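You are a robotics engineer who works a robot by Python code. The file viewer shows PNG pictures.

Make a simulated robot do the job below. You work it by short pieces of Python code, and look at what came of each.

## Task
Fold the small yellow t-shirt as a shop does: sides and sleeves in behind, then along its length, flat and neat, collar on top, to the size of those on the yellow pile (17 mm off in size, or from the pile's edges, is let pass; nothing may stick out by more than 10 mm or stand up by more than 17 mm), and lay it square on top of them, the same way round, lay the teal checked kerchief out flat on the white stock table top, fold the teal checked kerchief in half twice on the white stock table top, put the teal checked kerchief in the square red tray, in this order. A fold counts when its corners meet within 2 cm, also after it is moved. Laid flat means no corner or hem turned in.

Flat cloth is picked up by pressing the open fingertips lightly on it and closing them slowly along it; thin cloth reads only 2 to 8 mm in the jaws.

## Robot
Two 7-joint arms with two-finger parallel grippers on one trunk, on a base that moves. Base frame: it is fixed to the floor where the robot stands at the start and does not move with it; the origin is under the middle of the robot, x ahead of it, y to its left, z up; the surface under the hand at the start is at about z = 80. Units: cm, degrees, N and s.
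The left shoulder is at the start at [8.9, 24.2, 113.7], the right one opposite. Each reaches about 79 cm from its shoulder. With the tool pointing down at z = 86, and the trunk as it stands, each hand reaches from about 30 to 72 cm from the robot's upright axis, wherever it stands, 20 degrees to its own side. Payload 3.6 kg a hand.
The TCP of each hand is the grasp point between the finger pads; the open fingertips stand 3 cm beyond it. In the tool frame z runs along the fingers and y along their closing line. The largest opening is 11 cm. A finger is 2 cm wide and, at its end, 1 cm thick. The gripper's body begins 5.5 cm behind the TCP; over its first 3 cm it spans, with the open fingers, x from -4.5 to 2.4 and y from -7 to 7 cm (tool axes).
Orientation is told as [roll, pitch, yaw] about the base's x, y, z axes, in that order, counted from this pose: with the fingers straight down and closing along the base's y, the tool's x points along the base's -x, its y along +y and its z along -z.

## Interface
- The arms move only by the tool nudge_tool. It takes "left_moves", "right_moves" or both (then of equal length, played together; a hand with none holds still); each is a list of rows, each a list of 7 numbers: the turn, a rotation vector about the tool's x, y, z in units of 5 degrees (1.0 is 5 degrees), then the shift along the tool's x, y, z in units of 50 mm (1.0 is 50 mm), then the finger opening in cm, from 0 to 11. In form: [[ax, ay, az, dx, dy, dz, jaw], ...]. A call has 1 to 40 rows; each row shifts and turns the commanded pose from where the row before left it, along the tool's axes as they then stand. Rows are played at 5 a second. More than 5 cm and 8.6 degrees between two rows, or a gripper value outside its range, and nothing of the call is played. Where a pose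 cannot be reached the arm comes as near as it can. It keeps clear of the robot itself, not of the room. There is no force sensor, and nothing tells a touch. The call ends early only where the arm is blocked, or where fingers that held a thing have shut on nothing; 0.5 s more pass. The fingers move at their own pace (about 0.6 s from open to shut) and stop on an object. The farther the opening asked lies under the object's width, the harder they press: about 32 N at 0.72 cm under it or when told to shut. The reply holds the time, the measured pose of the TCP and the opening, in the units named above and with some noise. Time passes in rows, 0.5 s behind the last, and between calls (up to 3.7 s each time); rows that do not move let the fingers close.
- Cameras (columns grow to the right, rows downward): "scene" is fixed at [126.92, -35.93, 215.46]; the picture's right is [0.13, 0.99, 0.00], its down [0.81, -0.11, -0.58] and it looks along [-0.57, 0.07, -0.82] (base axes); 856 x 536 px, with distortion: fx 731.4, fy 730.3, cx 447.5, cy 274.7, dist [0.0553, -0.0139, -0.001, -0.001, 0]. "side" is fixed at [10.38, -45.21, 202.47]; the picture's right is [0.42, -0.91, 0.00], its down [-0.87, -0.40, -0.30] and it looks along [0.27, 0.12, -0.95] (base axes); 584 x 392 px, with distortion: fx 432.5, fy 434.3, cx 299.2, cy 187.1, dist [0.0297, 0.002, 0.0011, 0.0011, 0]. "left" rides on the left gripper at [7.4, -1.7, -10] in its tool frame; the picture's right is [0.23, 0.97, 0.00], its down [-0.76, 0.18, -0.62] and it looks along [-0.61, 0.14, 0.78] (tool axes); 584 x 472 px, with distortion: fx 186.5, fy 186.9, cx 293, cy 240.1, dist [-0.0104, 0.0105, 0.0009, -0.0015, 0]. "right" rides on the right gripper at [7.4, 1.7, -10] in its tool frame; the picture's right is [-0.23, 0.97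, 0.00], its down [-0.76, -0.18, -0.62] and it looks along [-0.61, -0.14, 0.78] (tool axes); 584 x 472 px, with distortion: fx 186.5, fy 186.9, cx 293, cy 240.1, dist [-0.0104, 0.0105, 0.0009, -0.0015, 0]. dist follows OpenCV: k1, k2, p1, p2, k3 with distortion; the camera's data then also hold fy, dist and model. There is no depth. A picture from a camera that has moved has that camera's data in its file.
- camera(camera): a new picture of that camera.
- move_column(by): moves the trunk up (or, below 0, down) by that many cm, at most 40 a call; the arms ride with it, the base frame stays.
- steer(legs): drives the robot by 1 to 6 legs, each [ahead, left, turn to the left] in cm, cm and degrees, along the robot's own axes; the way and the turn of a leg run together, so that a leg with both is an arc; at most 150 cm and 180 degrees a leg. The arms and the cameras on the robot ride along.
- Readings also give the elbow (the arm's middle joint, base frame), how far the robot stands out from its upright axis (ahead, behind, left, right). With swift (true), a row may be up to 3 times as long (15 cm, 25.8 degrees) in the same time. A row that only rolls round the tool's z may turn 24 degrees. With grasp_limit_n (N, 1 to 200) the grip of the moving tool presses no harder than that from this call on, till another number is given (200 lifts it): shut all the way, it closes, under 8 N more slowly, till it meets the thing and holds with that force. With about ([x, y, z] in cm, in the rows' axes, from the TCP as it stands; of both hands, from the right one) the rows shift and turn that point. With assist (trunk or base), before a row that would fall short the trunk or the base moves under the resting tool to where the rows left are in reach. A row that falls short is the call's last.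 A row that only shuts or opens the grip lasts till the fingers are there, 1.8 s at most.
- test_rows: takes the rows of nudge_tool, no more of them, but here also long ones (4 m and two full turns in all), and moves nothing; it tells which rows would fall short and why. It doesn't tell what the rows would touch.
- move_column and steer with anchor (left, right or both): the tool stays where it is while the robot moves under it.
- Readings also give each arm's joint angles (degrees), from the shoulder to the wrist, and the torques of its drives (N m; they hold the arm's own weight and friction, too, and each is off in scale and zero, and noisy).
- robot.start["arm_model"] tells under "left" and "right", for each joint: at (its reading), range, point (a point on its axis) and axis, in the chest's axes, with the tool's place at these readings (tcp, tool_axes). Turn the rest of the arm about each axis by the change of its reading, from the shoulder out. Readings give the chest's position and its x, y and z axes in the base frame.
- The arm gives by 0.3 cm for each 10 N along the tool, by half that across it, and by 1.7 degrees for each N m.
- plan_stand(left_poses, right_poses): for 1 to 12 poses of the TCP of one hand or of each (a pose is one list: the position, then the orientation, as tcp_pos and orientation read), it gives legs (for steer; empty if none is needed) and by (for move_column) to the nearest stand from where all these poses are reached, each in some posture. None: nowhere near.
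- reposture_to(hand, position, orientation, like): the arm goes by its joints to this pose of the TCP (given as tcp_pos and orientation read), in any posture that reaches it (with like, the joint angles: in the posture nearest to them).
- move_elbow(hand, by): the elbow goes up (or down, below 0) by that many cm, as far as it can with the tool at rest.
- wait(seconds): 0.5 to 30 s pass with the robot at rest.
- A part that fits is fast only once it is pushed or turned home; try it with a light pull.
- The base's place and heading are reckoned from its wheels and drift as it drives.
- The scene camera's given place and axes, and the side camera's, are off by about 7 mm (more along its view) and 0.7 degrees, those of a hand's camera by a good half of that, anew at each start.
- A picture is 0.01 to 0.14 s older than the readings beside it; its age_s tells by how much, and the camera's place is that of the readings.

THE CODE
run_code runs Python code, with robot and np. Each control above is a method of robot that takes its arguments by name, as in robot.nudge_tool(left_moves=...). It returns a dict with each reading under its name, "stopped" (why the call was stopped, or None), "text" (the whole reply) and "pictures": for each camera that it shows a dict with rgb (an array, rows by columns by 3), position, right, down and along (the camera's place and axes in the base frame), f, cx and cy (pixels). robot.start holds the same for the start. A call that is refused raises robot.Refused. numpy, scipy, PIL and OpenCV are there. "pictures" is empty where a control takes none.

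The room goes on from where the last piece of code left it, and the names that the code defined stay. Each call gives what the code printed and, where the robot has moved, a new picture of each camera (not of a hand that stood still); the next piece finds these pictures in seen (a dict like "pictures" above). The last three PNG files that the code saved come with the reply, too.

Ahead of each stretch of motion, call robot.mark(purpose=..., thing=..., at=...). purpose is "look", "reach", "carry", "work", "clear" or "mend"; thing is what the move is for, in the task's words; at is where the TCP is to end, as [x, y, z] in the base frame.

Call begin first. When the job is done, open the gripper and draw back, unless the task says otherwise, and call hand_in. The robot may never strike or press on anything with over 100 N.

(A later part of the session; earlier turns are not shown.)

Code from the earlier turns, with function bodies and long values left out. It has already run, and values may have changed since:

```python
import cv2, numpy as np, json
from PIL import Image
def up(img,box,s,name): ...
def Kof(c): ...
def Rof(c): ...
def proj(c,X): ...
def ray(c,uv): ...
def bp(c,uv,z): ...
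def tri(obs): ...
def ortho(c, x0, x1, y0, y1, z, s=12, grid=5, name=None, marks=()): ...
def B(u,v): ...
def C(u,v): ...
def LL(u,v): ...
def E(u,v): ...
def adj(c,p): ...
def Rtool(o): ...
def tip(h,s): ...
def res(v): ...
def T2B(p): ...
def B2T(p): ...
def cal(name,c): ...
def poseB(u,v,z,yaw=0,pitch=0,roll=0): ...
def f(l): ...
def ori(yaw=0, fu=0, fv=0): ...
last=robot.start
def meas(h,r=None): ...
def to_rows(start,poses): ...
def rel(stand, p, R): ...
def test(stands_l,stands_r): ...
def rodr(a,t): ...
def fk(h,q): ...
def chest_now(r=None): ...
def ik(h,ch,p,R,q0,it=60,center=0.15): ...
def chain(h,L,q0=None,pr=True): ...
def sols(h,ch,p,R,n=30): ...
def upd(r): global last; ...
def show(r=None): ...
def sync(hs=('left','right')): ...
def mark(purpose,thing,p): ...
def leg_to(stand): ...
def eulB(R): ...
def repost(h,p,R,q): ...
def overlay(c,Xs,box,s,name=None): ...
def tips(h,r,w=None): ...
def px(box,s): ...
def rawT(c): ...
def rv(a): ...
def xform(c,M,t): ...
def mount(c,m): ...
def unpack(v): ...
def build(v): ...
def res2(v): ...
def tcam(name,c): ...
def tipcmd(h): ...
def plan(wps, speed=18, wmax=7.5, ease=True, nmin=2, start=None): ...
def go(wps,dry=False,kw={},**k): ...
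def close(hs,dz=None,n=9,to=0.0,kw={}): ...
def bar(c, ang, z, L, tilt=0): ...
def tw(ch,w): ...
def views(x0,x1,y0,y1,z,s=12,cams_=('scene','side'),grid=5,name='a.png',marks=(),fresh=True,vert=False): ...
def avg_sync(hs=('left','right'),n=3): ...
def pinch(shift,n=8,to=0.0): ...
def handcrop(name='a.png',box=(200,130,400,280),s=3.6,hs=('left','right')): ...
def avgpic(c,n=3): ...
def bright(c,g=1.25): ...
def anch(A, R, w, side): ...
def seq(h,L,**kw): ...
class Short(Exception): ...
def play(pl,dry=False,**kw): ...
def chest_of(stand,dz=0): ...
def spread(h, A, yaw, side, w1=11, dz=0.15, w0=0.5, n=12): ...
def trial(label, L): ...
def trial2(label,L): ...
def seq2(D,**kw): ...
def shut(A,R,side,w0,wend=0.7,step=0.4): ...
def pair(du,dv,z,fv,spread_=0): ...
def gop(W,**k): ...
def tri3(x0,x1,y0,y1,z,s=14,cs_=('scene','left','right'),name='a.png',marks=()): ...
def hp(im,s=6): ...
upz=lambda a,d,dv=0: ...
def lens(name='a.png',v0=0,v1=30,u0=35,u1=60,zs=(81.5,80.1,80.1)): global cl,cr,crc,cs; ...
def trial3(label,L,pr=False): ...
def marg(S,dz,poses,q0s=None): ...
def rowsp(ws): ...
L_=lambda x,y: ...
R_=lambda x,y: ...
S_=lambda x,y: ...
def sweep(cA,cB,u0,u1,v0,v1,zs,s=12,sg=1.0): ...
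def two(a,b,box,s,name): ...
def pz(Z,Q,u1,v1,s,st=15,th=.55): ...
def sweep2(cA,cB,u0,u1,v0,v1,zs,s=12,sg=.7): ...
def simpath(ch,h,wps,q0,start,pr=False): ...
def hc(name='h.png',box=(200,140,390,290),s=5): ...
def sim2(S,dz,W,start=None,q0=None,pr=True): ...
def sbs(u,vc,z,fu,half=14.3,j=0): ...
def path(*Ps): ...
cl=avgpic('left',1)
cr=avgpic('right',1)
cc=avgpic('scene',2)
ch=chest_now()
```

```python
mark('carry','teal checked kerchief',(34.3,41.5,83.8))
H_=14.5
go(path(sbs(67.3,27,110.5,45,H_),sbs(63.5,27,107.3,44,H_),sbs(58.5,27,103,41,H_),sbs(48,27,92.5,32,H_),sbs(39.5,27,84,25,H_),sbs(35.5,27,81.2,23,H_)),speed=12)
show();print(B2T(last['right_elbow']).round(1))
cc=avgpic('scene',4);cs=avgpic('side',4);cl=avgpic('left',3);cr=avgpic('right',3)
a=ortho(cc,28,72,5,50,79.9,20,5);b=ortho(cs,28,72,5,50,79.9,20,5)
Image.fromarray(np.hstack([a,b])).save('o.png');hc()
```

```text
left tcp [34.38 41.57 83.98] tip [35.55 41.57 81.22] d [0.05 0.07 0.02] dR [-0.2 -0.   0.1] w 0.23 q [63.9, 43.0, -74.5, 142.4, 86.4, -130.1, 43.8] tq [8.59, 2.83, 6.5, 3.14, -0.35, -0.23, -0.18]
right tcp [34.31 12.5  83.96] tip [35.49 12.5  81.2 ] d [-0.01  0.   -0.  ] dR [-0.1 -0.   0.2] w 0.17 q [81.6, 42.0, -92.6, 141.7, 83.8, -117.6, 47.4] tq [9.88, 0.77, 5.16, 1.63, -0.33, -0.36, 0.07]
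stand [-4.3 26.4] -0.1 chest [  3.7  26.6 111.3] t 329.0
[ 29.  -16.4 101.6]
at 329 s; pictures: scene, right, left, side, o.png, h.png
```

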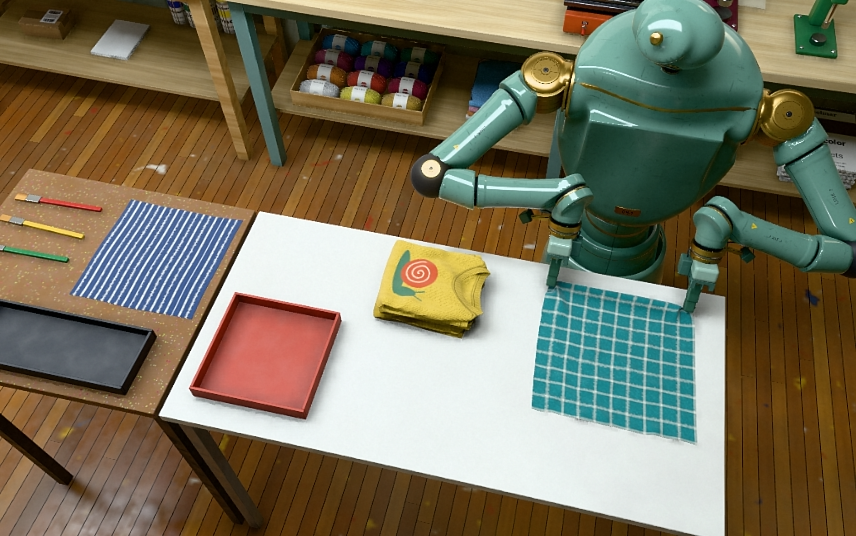

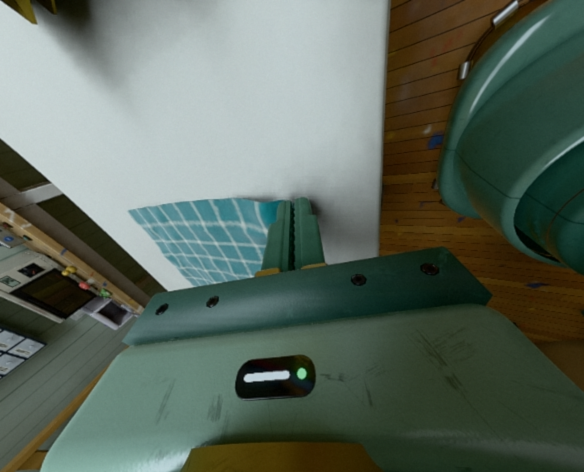

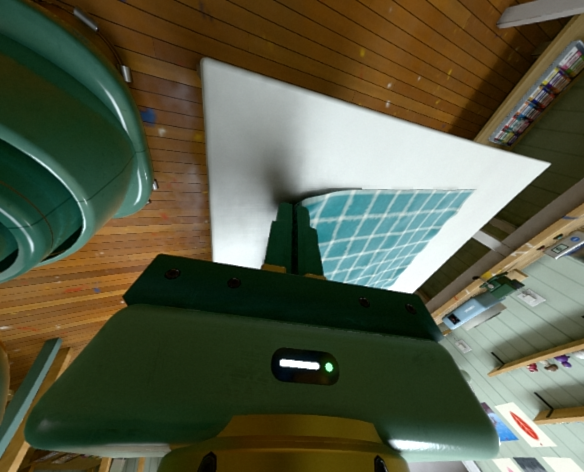

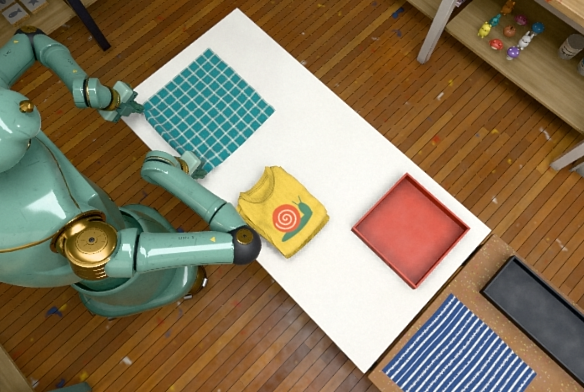

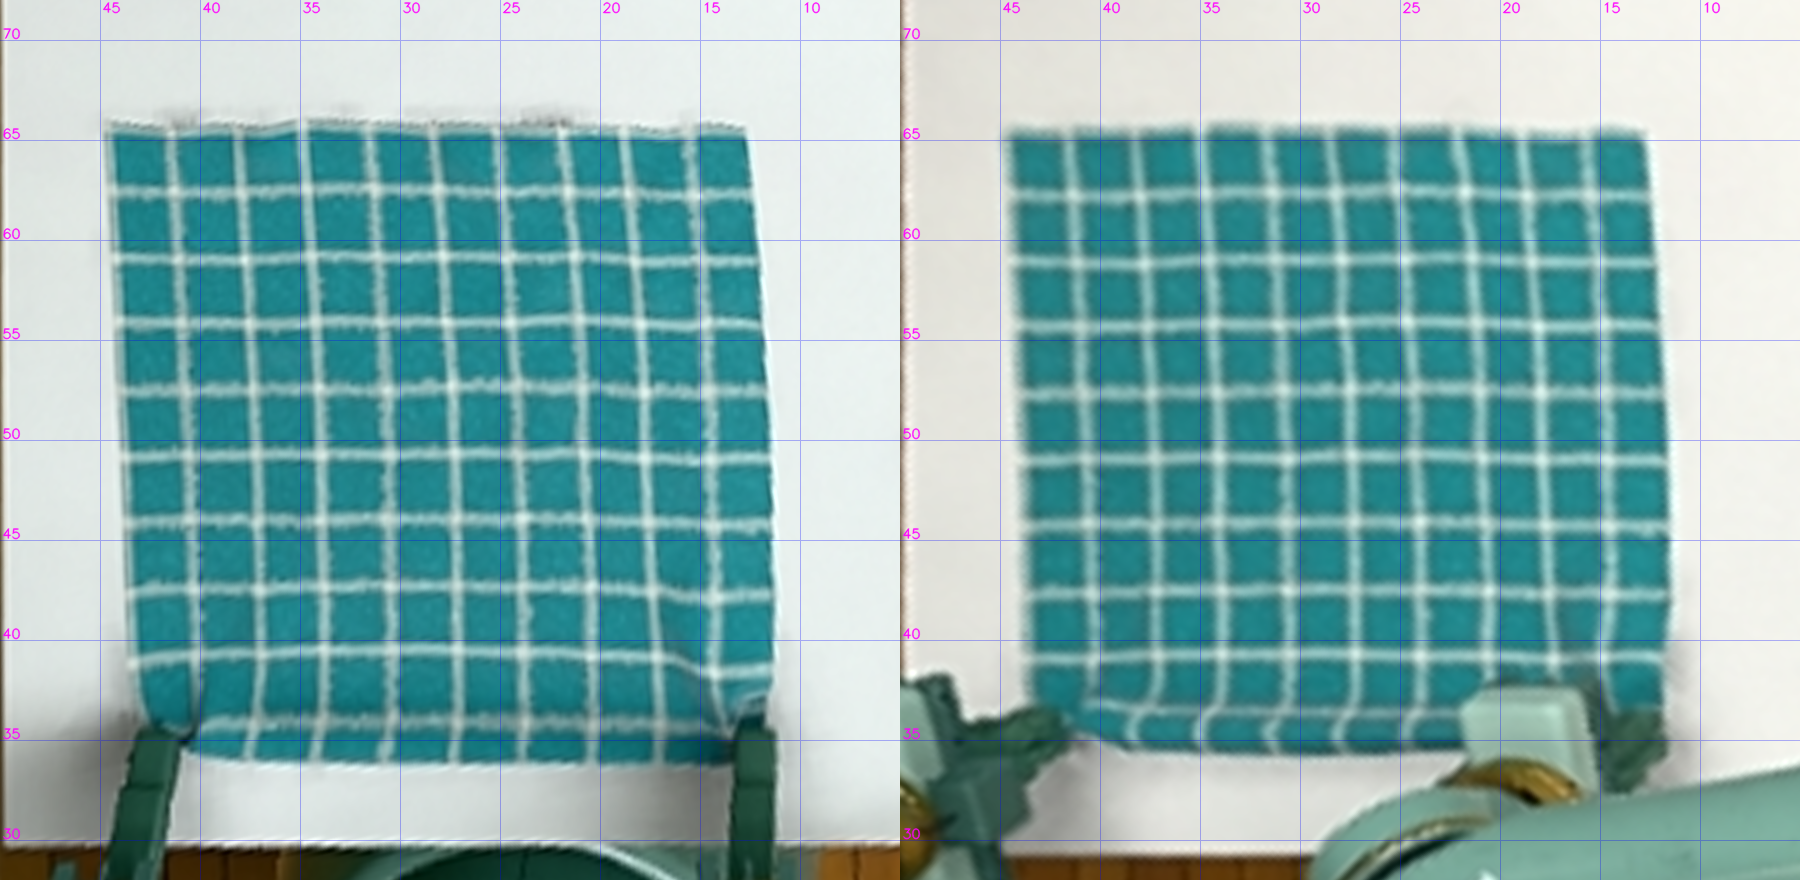

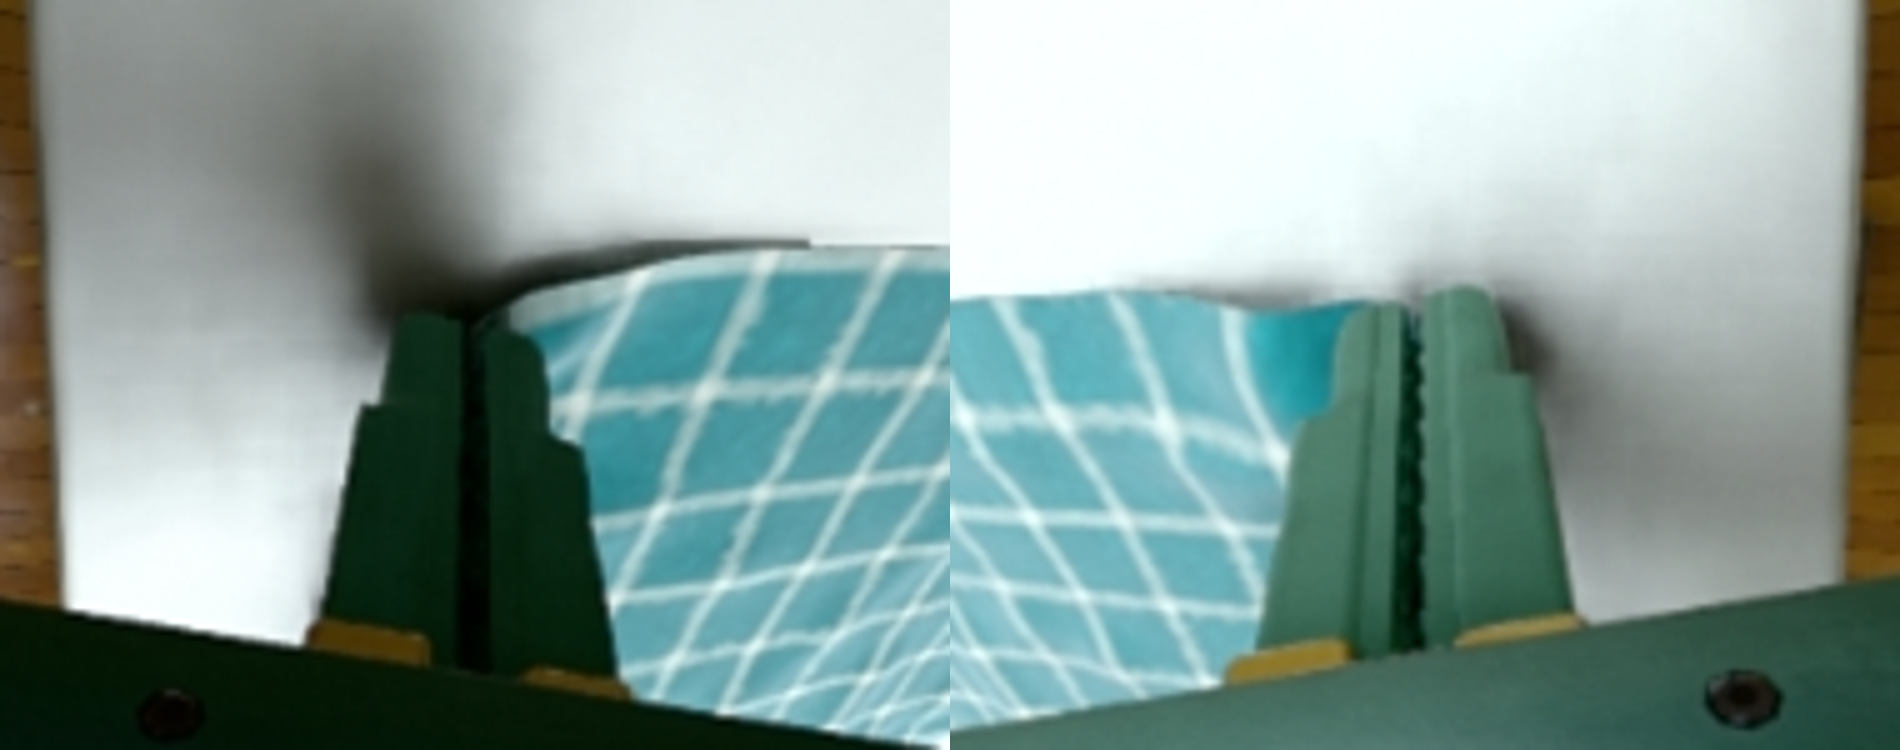

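```python
mark('clear','teal checked kerchief',(36,41.5,91))
D={'left':[],'right':[]}
for w,fu,zz in ((0.8,22,81.05),(1.6,20,80.9),(2.5,17,80.8),(3.4,14,80.8),(4.0,11,80.9)):
    for h,v_,yaw in (('left',41.5,-90),('right',12.5,90)):
        R=ori(yaw,fu,0);c_,s_=np.cos(np.radians(fu)),np.sin(np.radians(fu))
        D[h].append((np.array([35.5-w/2*c_,v_,zz+w/2*s_]),R,w))
seq2(D)
go(path(sbs(33.6,27,84,8,14.5,4),sbs(37,27,89,3,14.5,4)),speed=14)
show()
cc=avgpic('scene',4);cs=avgpic('side',4);cl=avgpic('left',3);cr=avgpic('right',3)
a=ortho(cc,28,72,5,50,79.9,20,5);b=ortho(cs,28,72,5,50,79.9,20,5)
Image.fromarray(np.hstack([a,b])).save('o.png');hc()
```

```text
left tcp [36.93 41.55 92.03] tip [37.09 41.54 89.03] d [0.09 0.05 0.03] dR [-0.2 -0.1  0. ] w 4.03 q [85.8, 41.1, -70.5, 128.3, 128.9, -130.5, 40.9] tq [11.44, 2.36, 7.61, 1.17, -0.13, -0.05, -0.05]
right tcp [36.94 12.51 92.08] tip [37.1  12.51 89.08] d [0.09 0.01 0.08] dR [ 0.  -0.1  0.2] w 3.99 q [98.4, 41.2, -84.4, 127.6, 124.0, -115.1, 33.9] tq [12.36, 0.02, 6.4, -0.18, -0.09, -0.1, 0.09]
stand [-4.3 26.4] -0.1 chest [  3.8  26.6 111.2] t 332.3
at 332 s; pictures: scene, right, left, side, o.png, h.png
```

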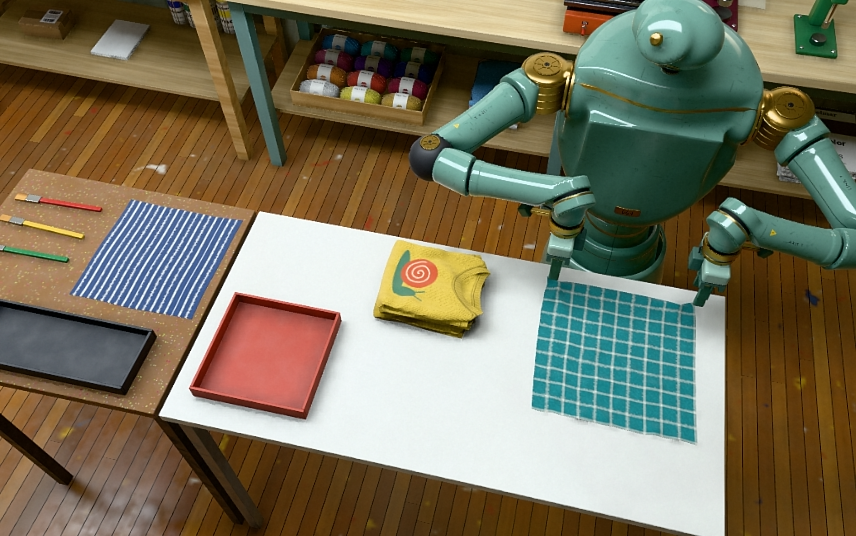

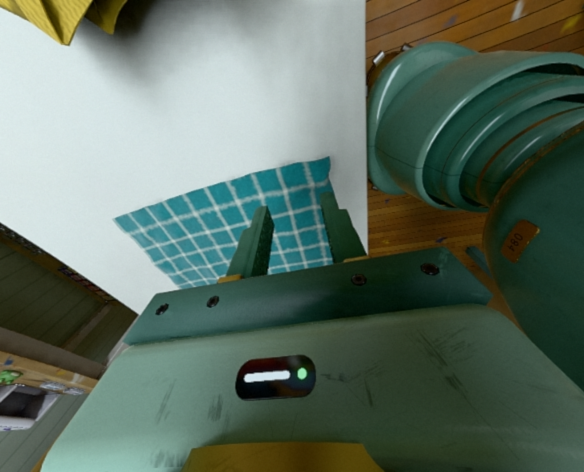

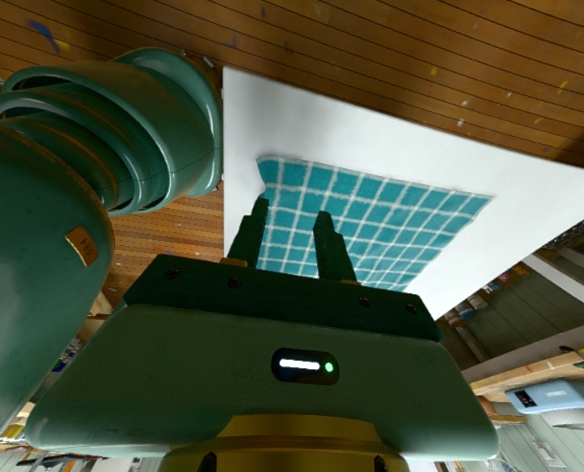

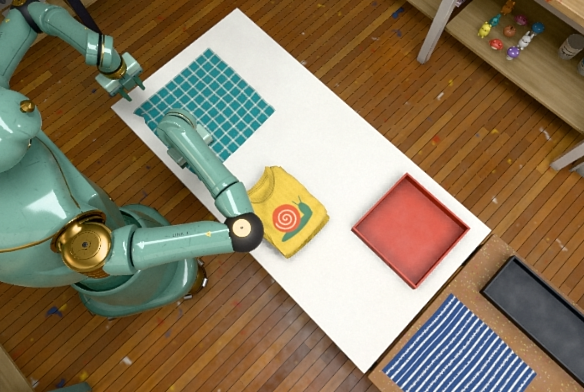

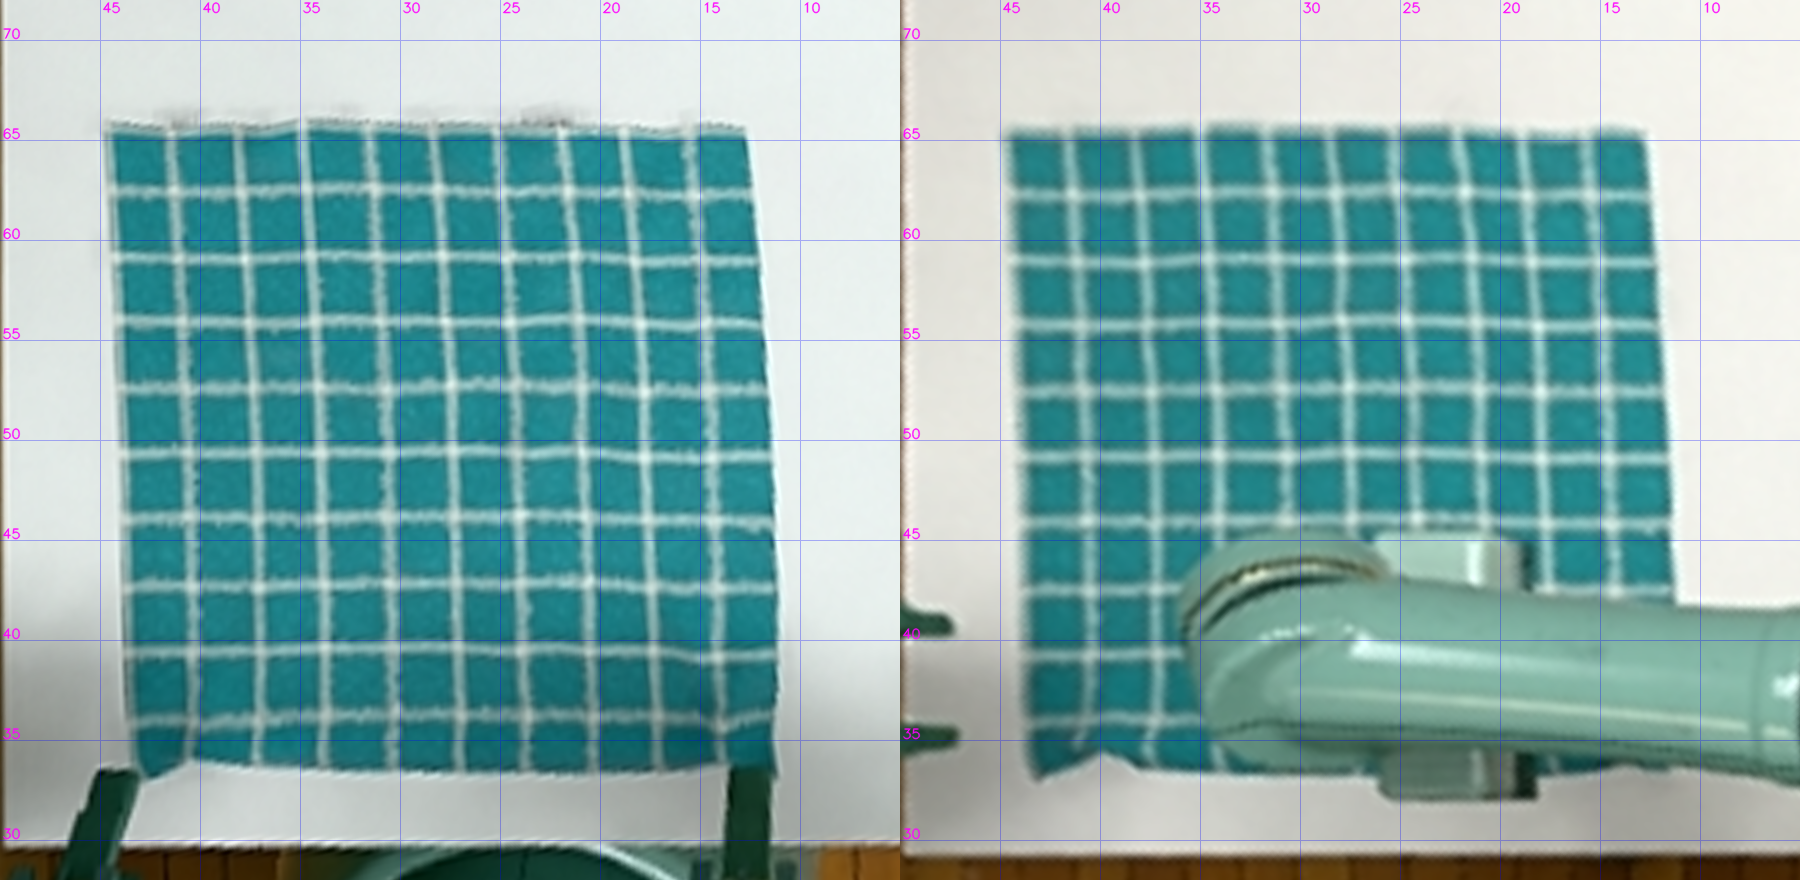

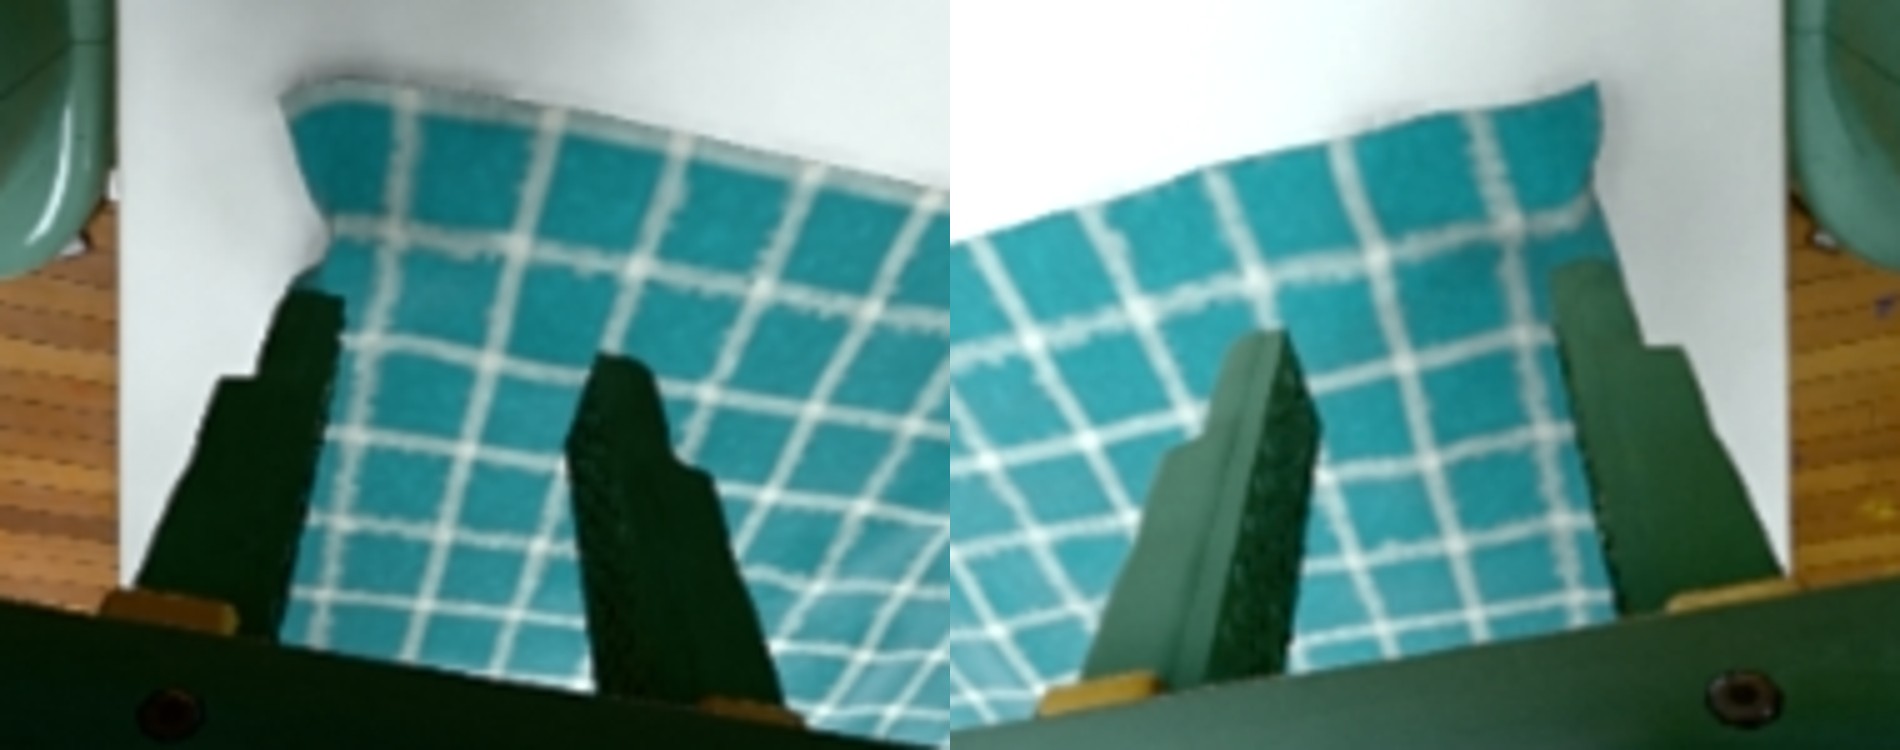

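```python
cc=avgpic('scene',12);cs=avgpic('side',12);cl=avgpic('left',12);cr=avgpic('right',8)
Image.fromarray(np.hstack([ortho(c,31,41,35,46,79.9,55,1) for c in (cl,cc,cs)])).save('o.png')
up(cl['rgb'],(245,145,305,215),16,'l.png')
Image.fromarray(np.hstack([ortho(c,31,41,9,20,79.9,55,1) for c in (cr,cc,cl)])).save('o2.png')
```

```text
at 332 s; pictures: o.png, l.png, o2.png
```

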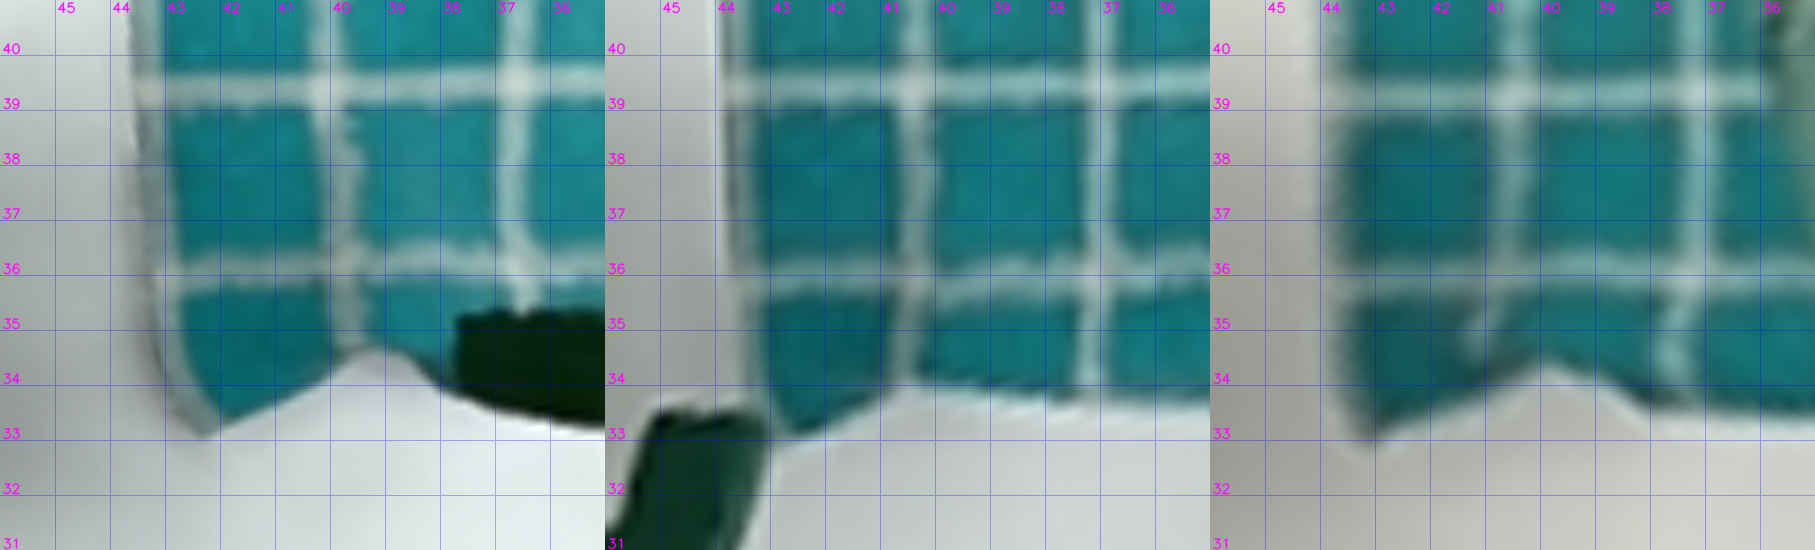

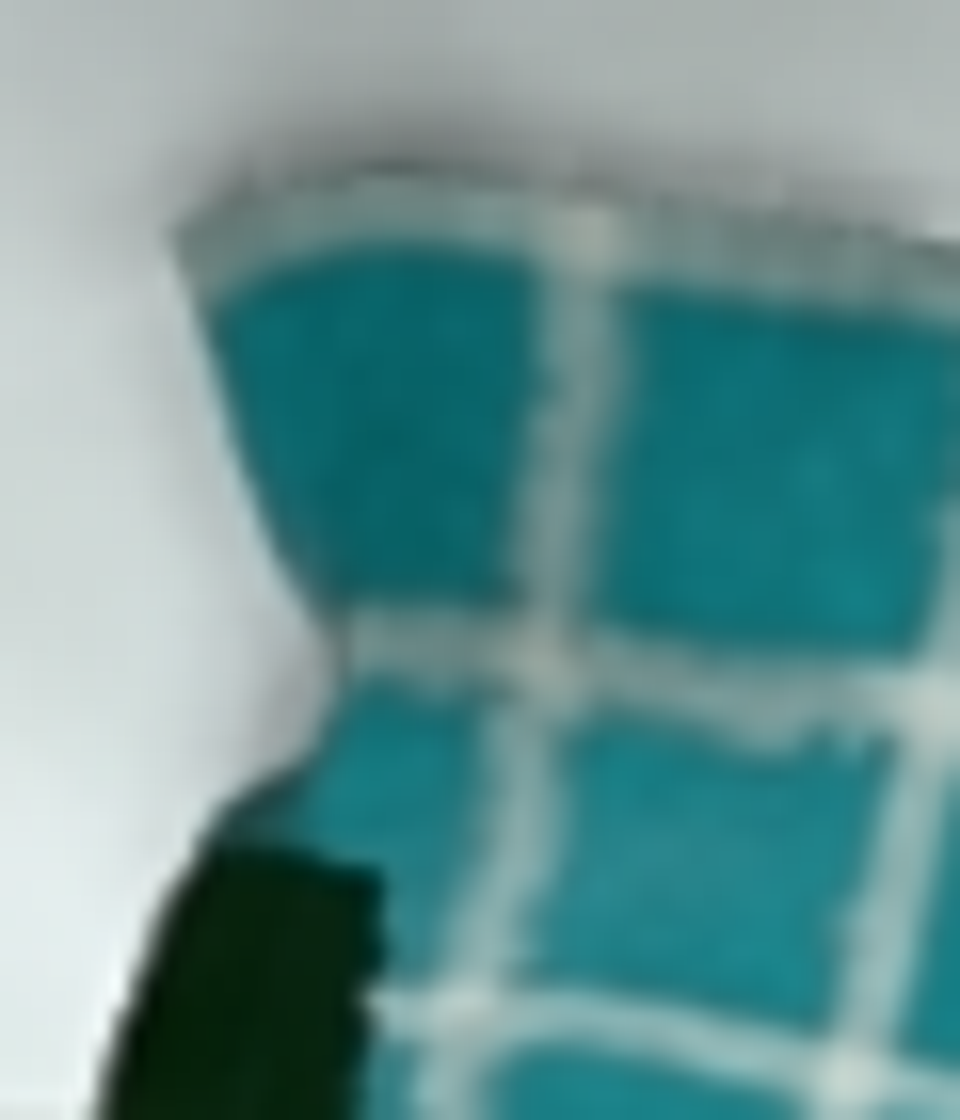

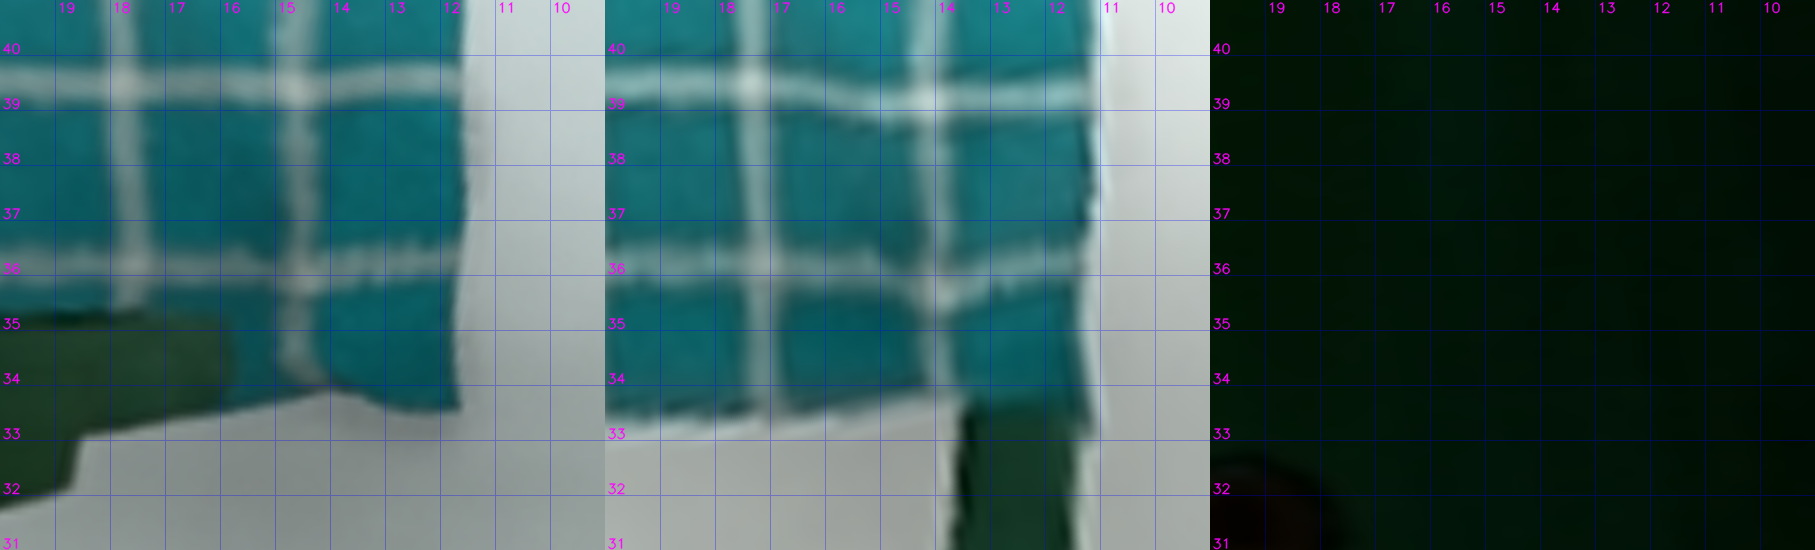

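```python
mark('work','teal checked kerchief',(41.7,39.6,83))
def two_(u,zl,zr,w=3): return {'left':((u,39.6,zl),ori(-90),w),'right':((u,14.1,zr),ori(90),w)}
go(path(two_(40.1,82,82.2),two_(40.3,79.95,80.15)),speed=11);show()
seq2(path(*[two_(u,79.95,80.15) for u in (40.55,40.9,41.3,41.6,41.8)]));show()
cc=avgpic('scene',6);cs=avgpic('side',6);cl=avgpic('left',6);cr=avgpic('right',6)
Image.fromarray(np.vstack([np.hstack([ortho(c,31,43,35,46,79.9,45,1) for c in (bright(cl),cc,cs)]),np.hstack([ortho(c,31,43,9,20,79.9,45,1) for c in (bright(cr),cc,cs)])])).save('o.png')
hc()
```

```text
left tcp [40.33 39.68 83.01] tip [40.33 39.67 80.01] d [0.03 0.08 0.06] dR [-0.1 -0.  -0. ] w 2.9 q [70.2, 34.1, -68.3, 114.4, 112.0, -128.0, 28.2] tq [10.45, 1.69, 6.52, 2.54, -0.07, 0.03, -0.23]
right tcp [40.31 14.16 83.31] tip [40.31 14.16 80.31] d [0.01 0.06 0.16] dR [-0.  -0.1 -0.1] w 2.97 q [84.1, 35.5, -84.3, 114.2, 110.0, -111.3, 23.9] tq [11.93, 0.08, 5.98, 0.69, -0.16, -0.08, 0.03]
stand [-4.3 26.4] -0.1 chest [  3.7  26.6 111.3] t 334.1
left tcp [41.77 39.7  83.01] tip [41.77 39.69 80.01] d [-0.03  0.1   0.06] dR [-0.1  0.1 -0. ] w 2.94 q [70.7, 33.2, -67.6, 111.1, 111.8, -127.8, 25.7] tq [12.44, 1.85, 7.74, 2.89, -0.22, -0.02, -0.06]
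right tcp [41.76 14.19 83.29] tip [41.77 14.19 80.29] d [-0.04  0.09  0.14] dR [ 0.1 -0.1 -0. ] w 2.97 q [84.2, 34.6, -83.7, 110.8, 110.3, -111.2, 21.2] tq [12.61, -0.13, 5.54, 0.26, -0.31, -0.19, 0.05]
stand [-4.3 26.4] -0.1 chest [  3.7  26.6 111.3] t 335.4
at 335 s; pictures: scene, right, left, side, o.png, h.png
```

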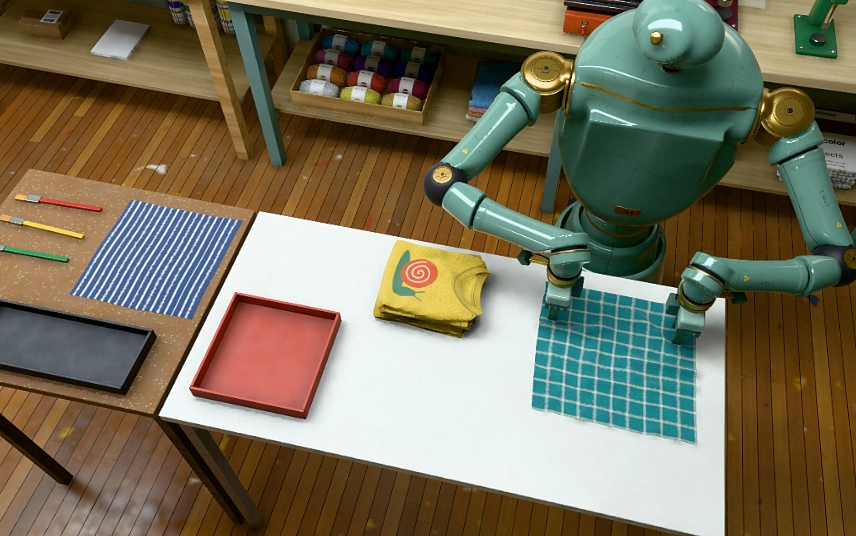

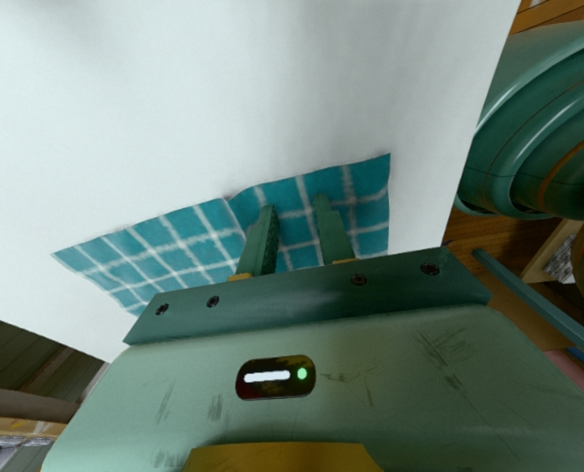

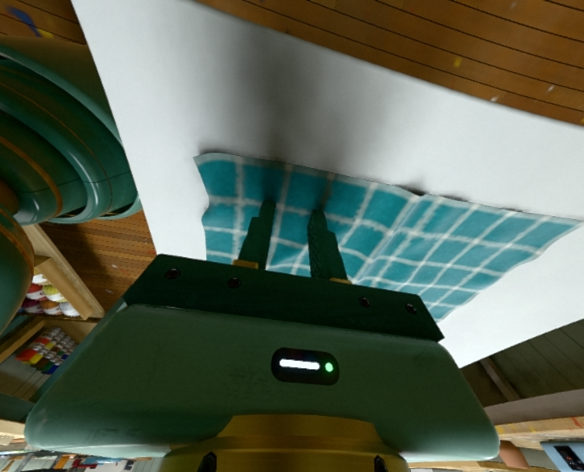

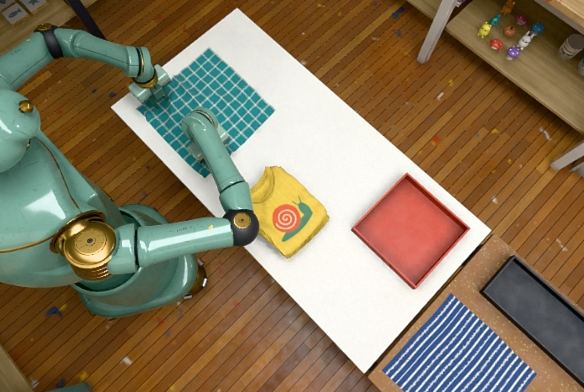

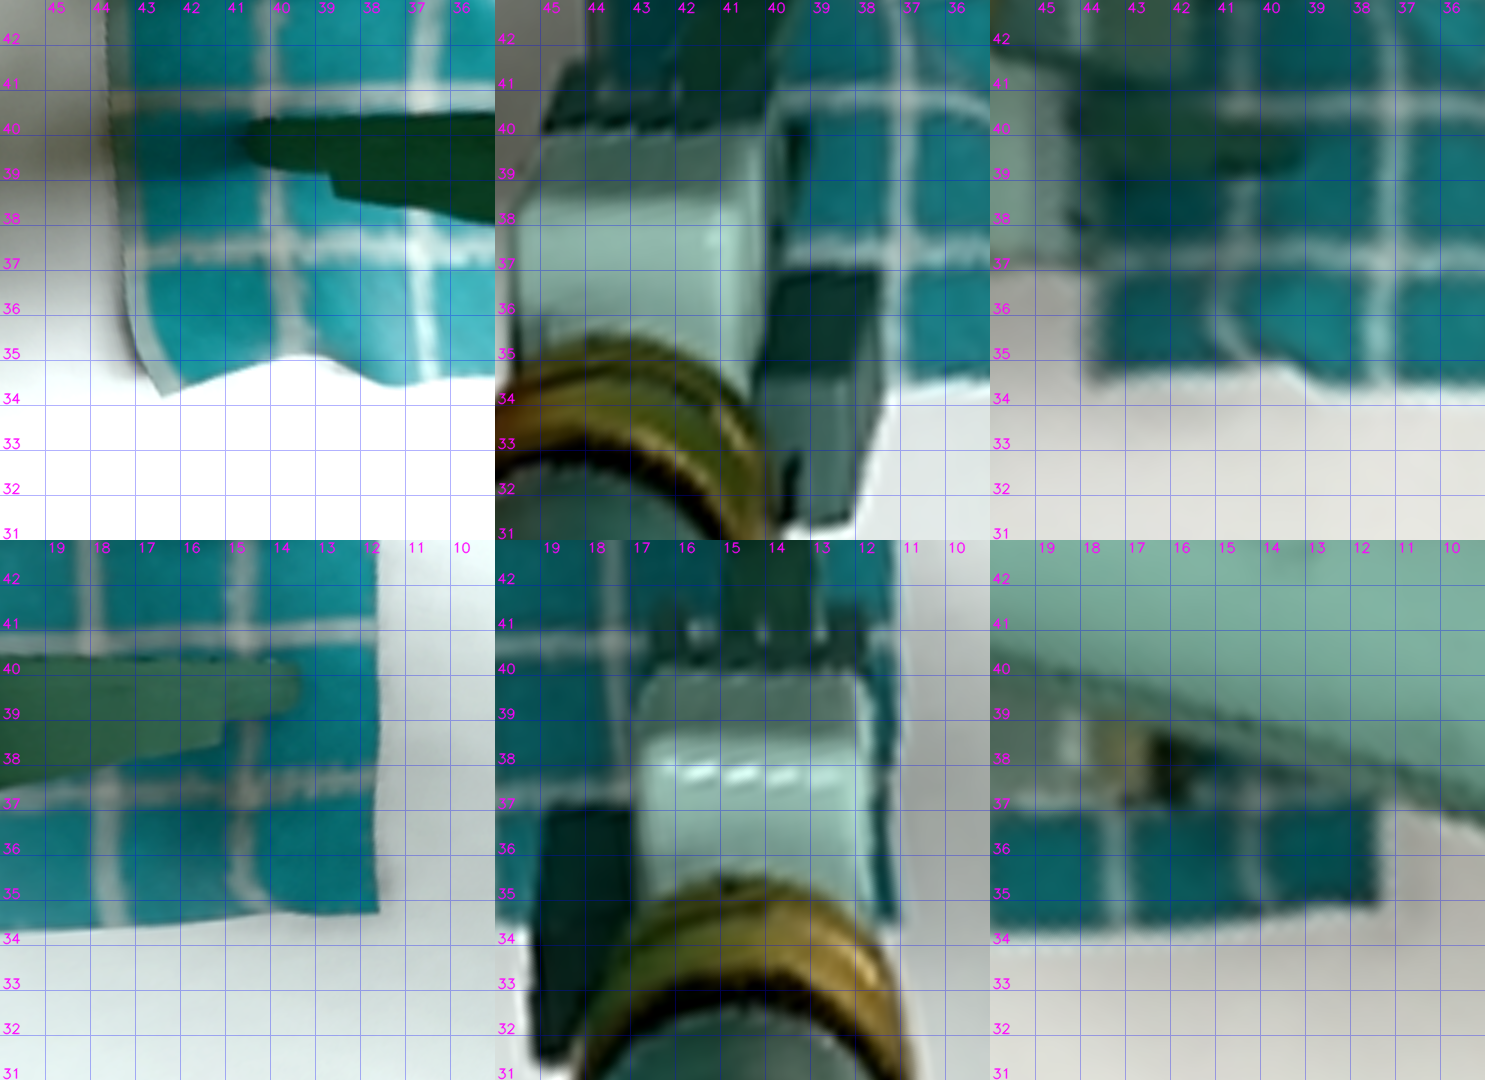

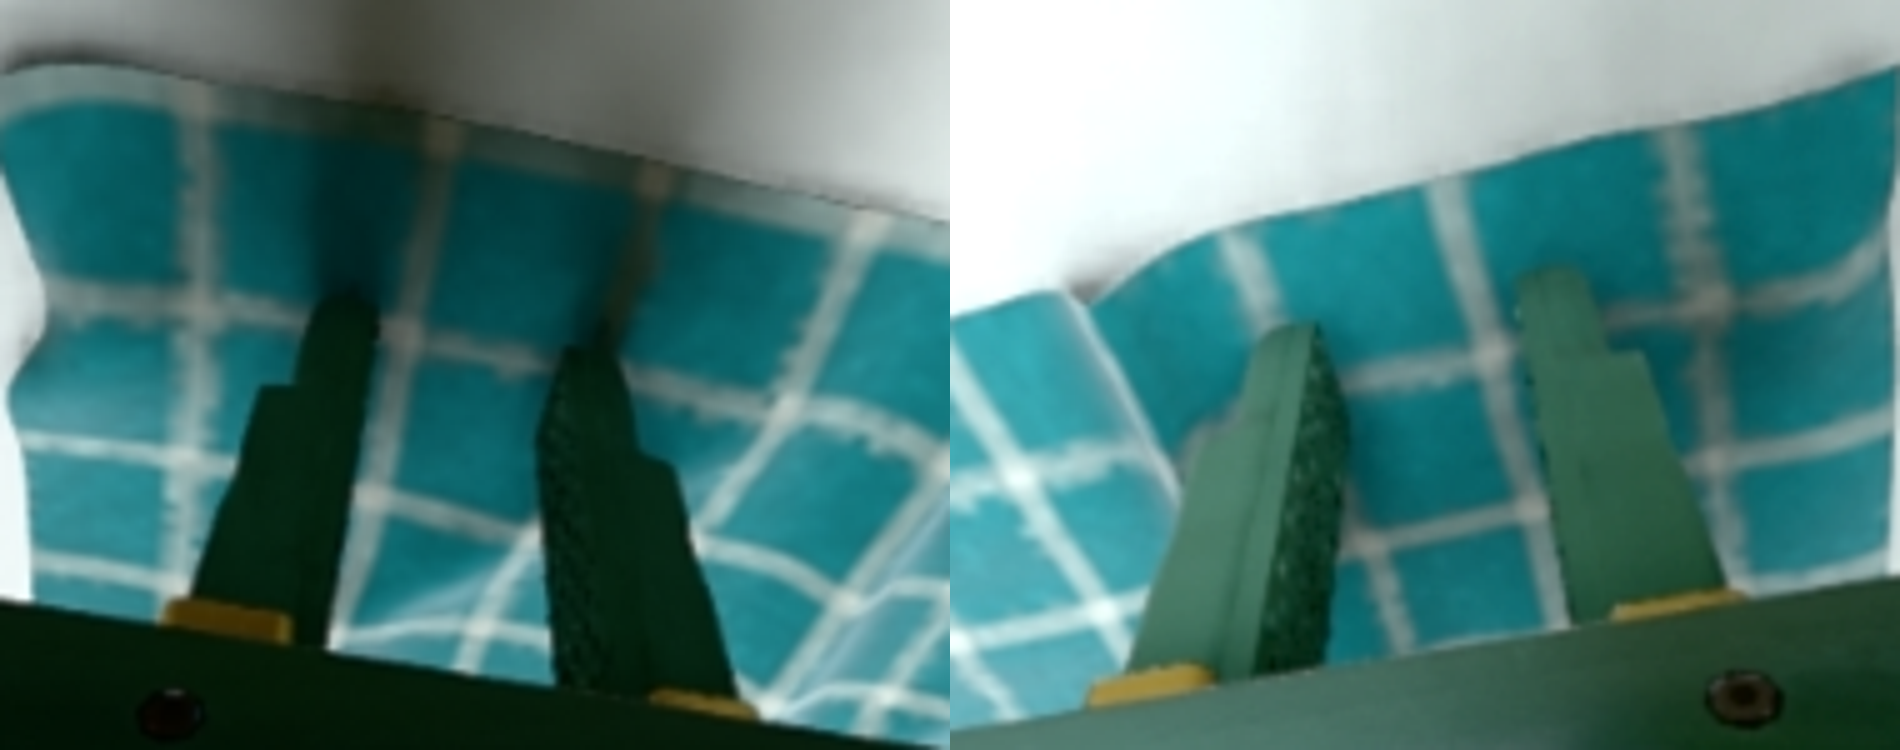

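```python
mark('work','teal checked kerchief',(35.8,39.4,83))
R=ori(-90,1.0,0)
go({'left':[((41.3,39.6,81.3),R,3),((38.2,39.4,81.8),R,3),((37.4,39.4,81.0),R,3),((37.4,39.4,79.93),R,3)]},speed=9);show()
seq2({'left':[((37.4-d,39.4,79.95),R,3) for d in (.25,.6,1.0,1.4,1.7)],'right':[((41.8-d,14.1,80.17),ori(90),3) for d in (.25,.6,1.0,1.4,1.7)]})
mark('clear','teal checked kerchief',(39,40,91))
go({'left':[((35.7,39.4,83),R,3),((39,40.5,88),ori(-90),3.4)],'right':[((40.1,14.1,83),ori(90),3),((41,14.1,88),ori(90),3.4)]},speed=14);show()
cc=avgpic('scene',6);cs=avgpic('side',6);cl=avgpic('left',6);cr=avgpic('right',6)
Image.fromarray(np.vstack([np.hstack([ortho(c,31,43,35,46,79.9,45,1) for c in (cl,cc,cs)]),np.hstack([ortho(c,31,43,9,20,79.9,45,1) for c in (bright(cr),cc,cs)])])).save('o.png')
a=ortho(cc,28,72,5,50,79.9,20,5);b=ortho(cs,28,72,5,50,79.9,20,5)
Image.fromarray(np.hstack([a,b])).save('o2.png')
```

```text
left tcp [37.39 39.45 83.1 ] tip [37.44 39.45 80.1 ] d [0.04 0.05 0.17] dR [0.1 0.1 0. ] w 2.94 q [70.0, 35.7, -70.5, 121.4, 111.7, -128.1, 34.2] tq [9.82, 1.64, 6.45, 2.11, -0.17, -0.1, -0.17]
right tcp [41.78 14.18 83.29] tip [41.78 14.18 80.29] d [-0.02  0.08  0.14] dR [ 0.1 -0.1 -0. ] w 2.97 q [84.3, 34.6, -83.7, 110.9, 110.3, -111.2, 21.3] tq [11.82, -0.14, 5.49, 0.25, -0.29, -0.14, 0.03]
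stand [-4.3 26.4] -0.1 chest [  3.7  26.5 111.2] t 337.0
left tcp [39.11 40.6  91.09] tip [39.1  40.59 88.09] d [0.11 0.1  0.09] dR [-0.1  0.2 -0. ] w 3.23 q [84.6, 37.7, -70.3, 120.5, 129.6, -131.4, 37.2] tq [12.37, 2.19, 7.73, 1.04, -0.15, 0.02, -0.06]
right tcp [41.   14.11 91.05] tip [41.01 14.1  88.05] d [0.   0.01 0.05] dR [-0.2 -0.2  0. ] w 3.27 q [96.6, 35.7, -84.0, 115.2, 124.8, -115.8, 27.5] tq [13.89, 0.03, 6.97, -0.17, 0.01, -0.12, 0.03]
stand [-4.3 26.4] -0.1 chest [  3.8  26.6 111.2] t 340.0
at 340 s; pictures: scene, right, left, side, o.png, o2.png
```

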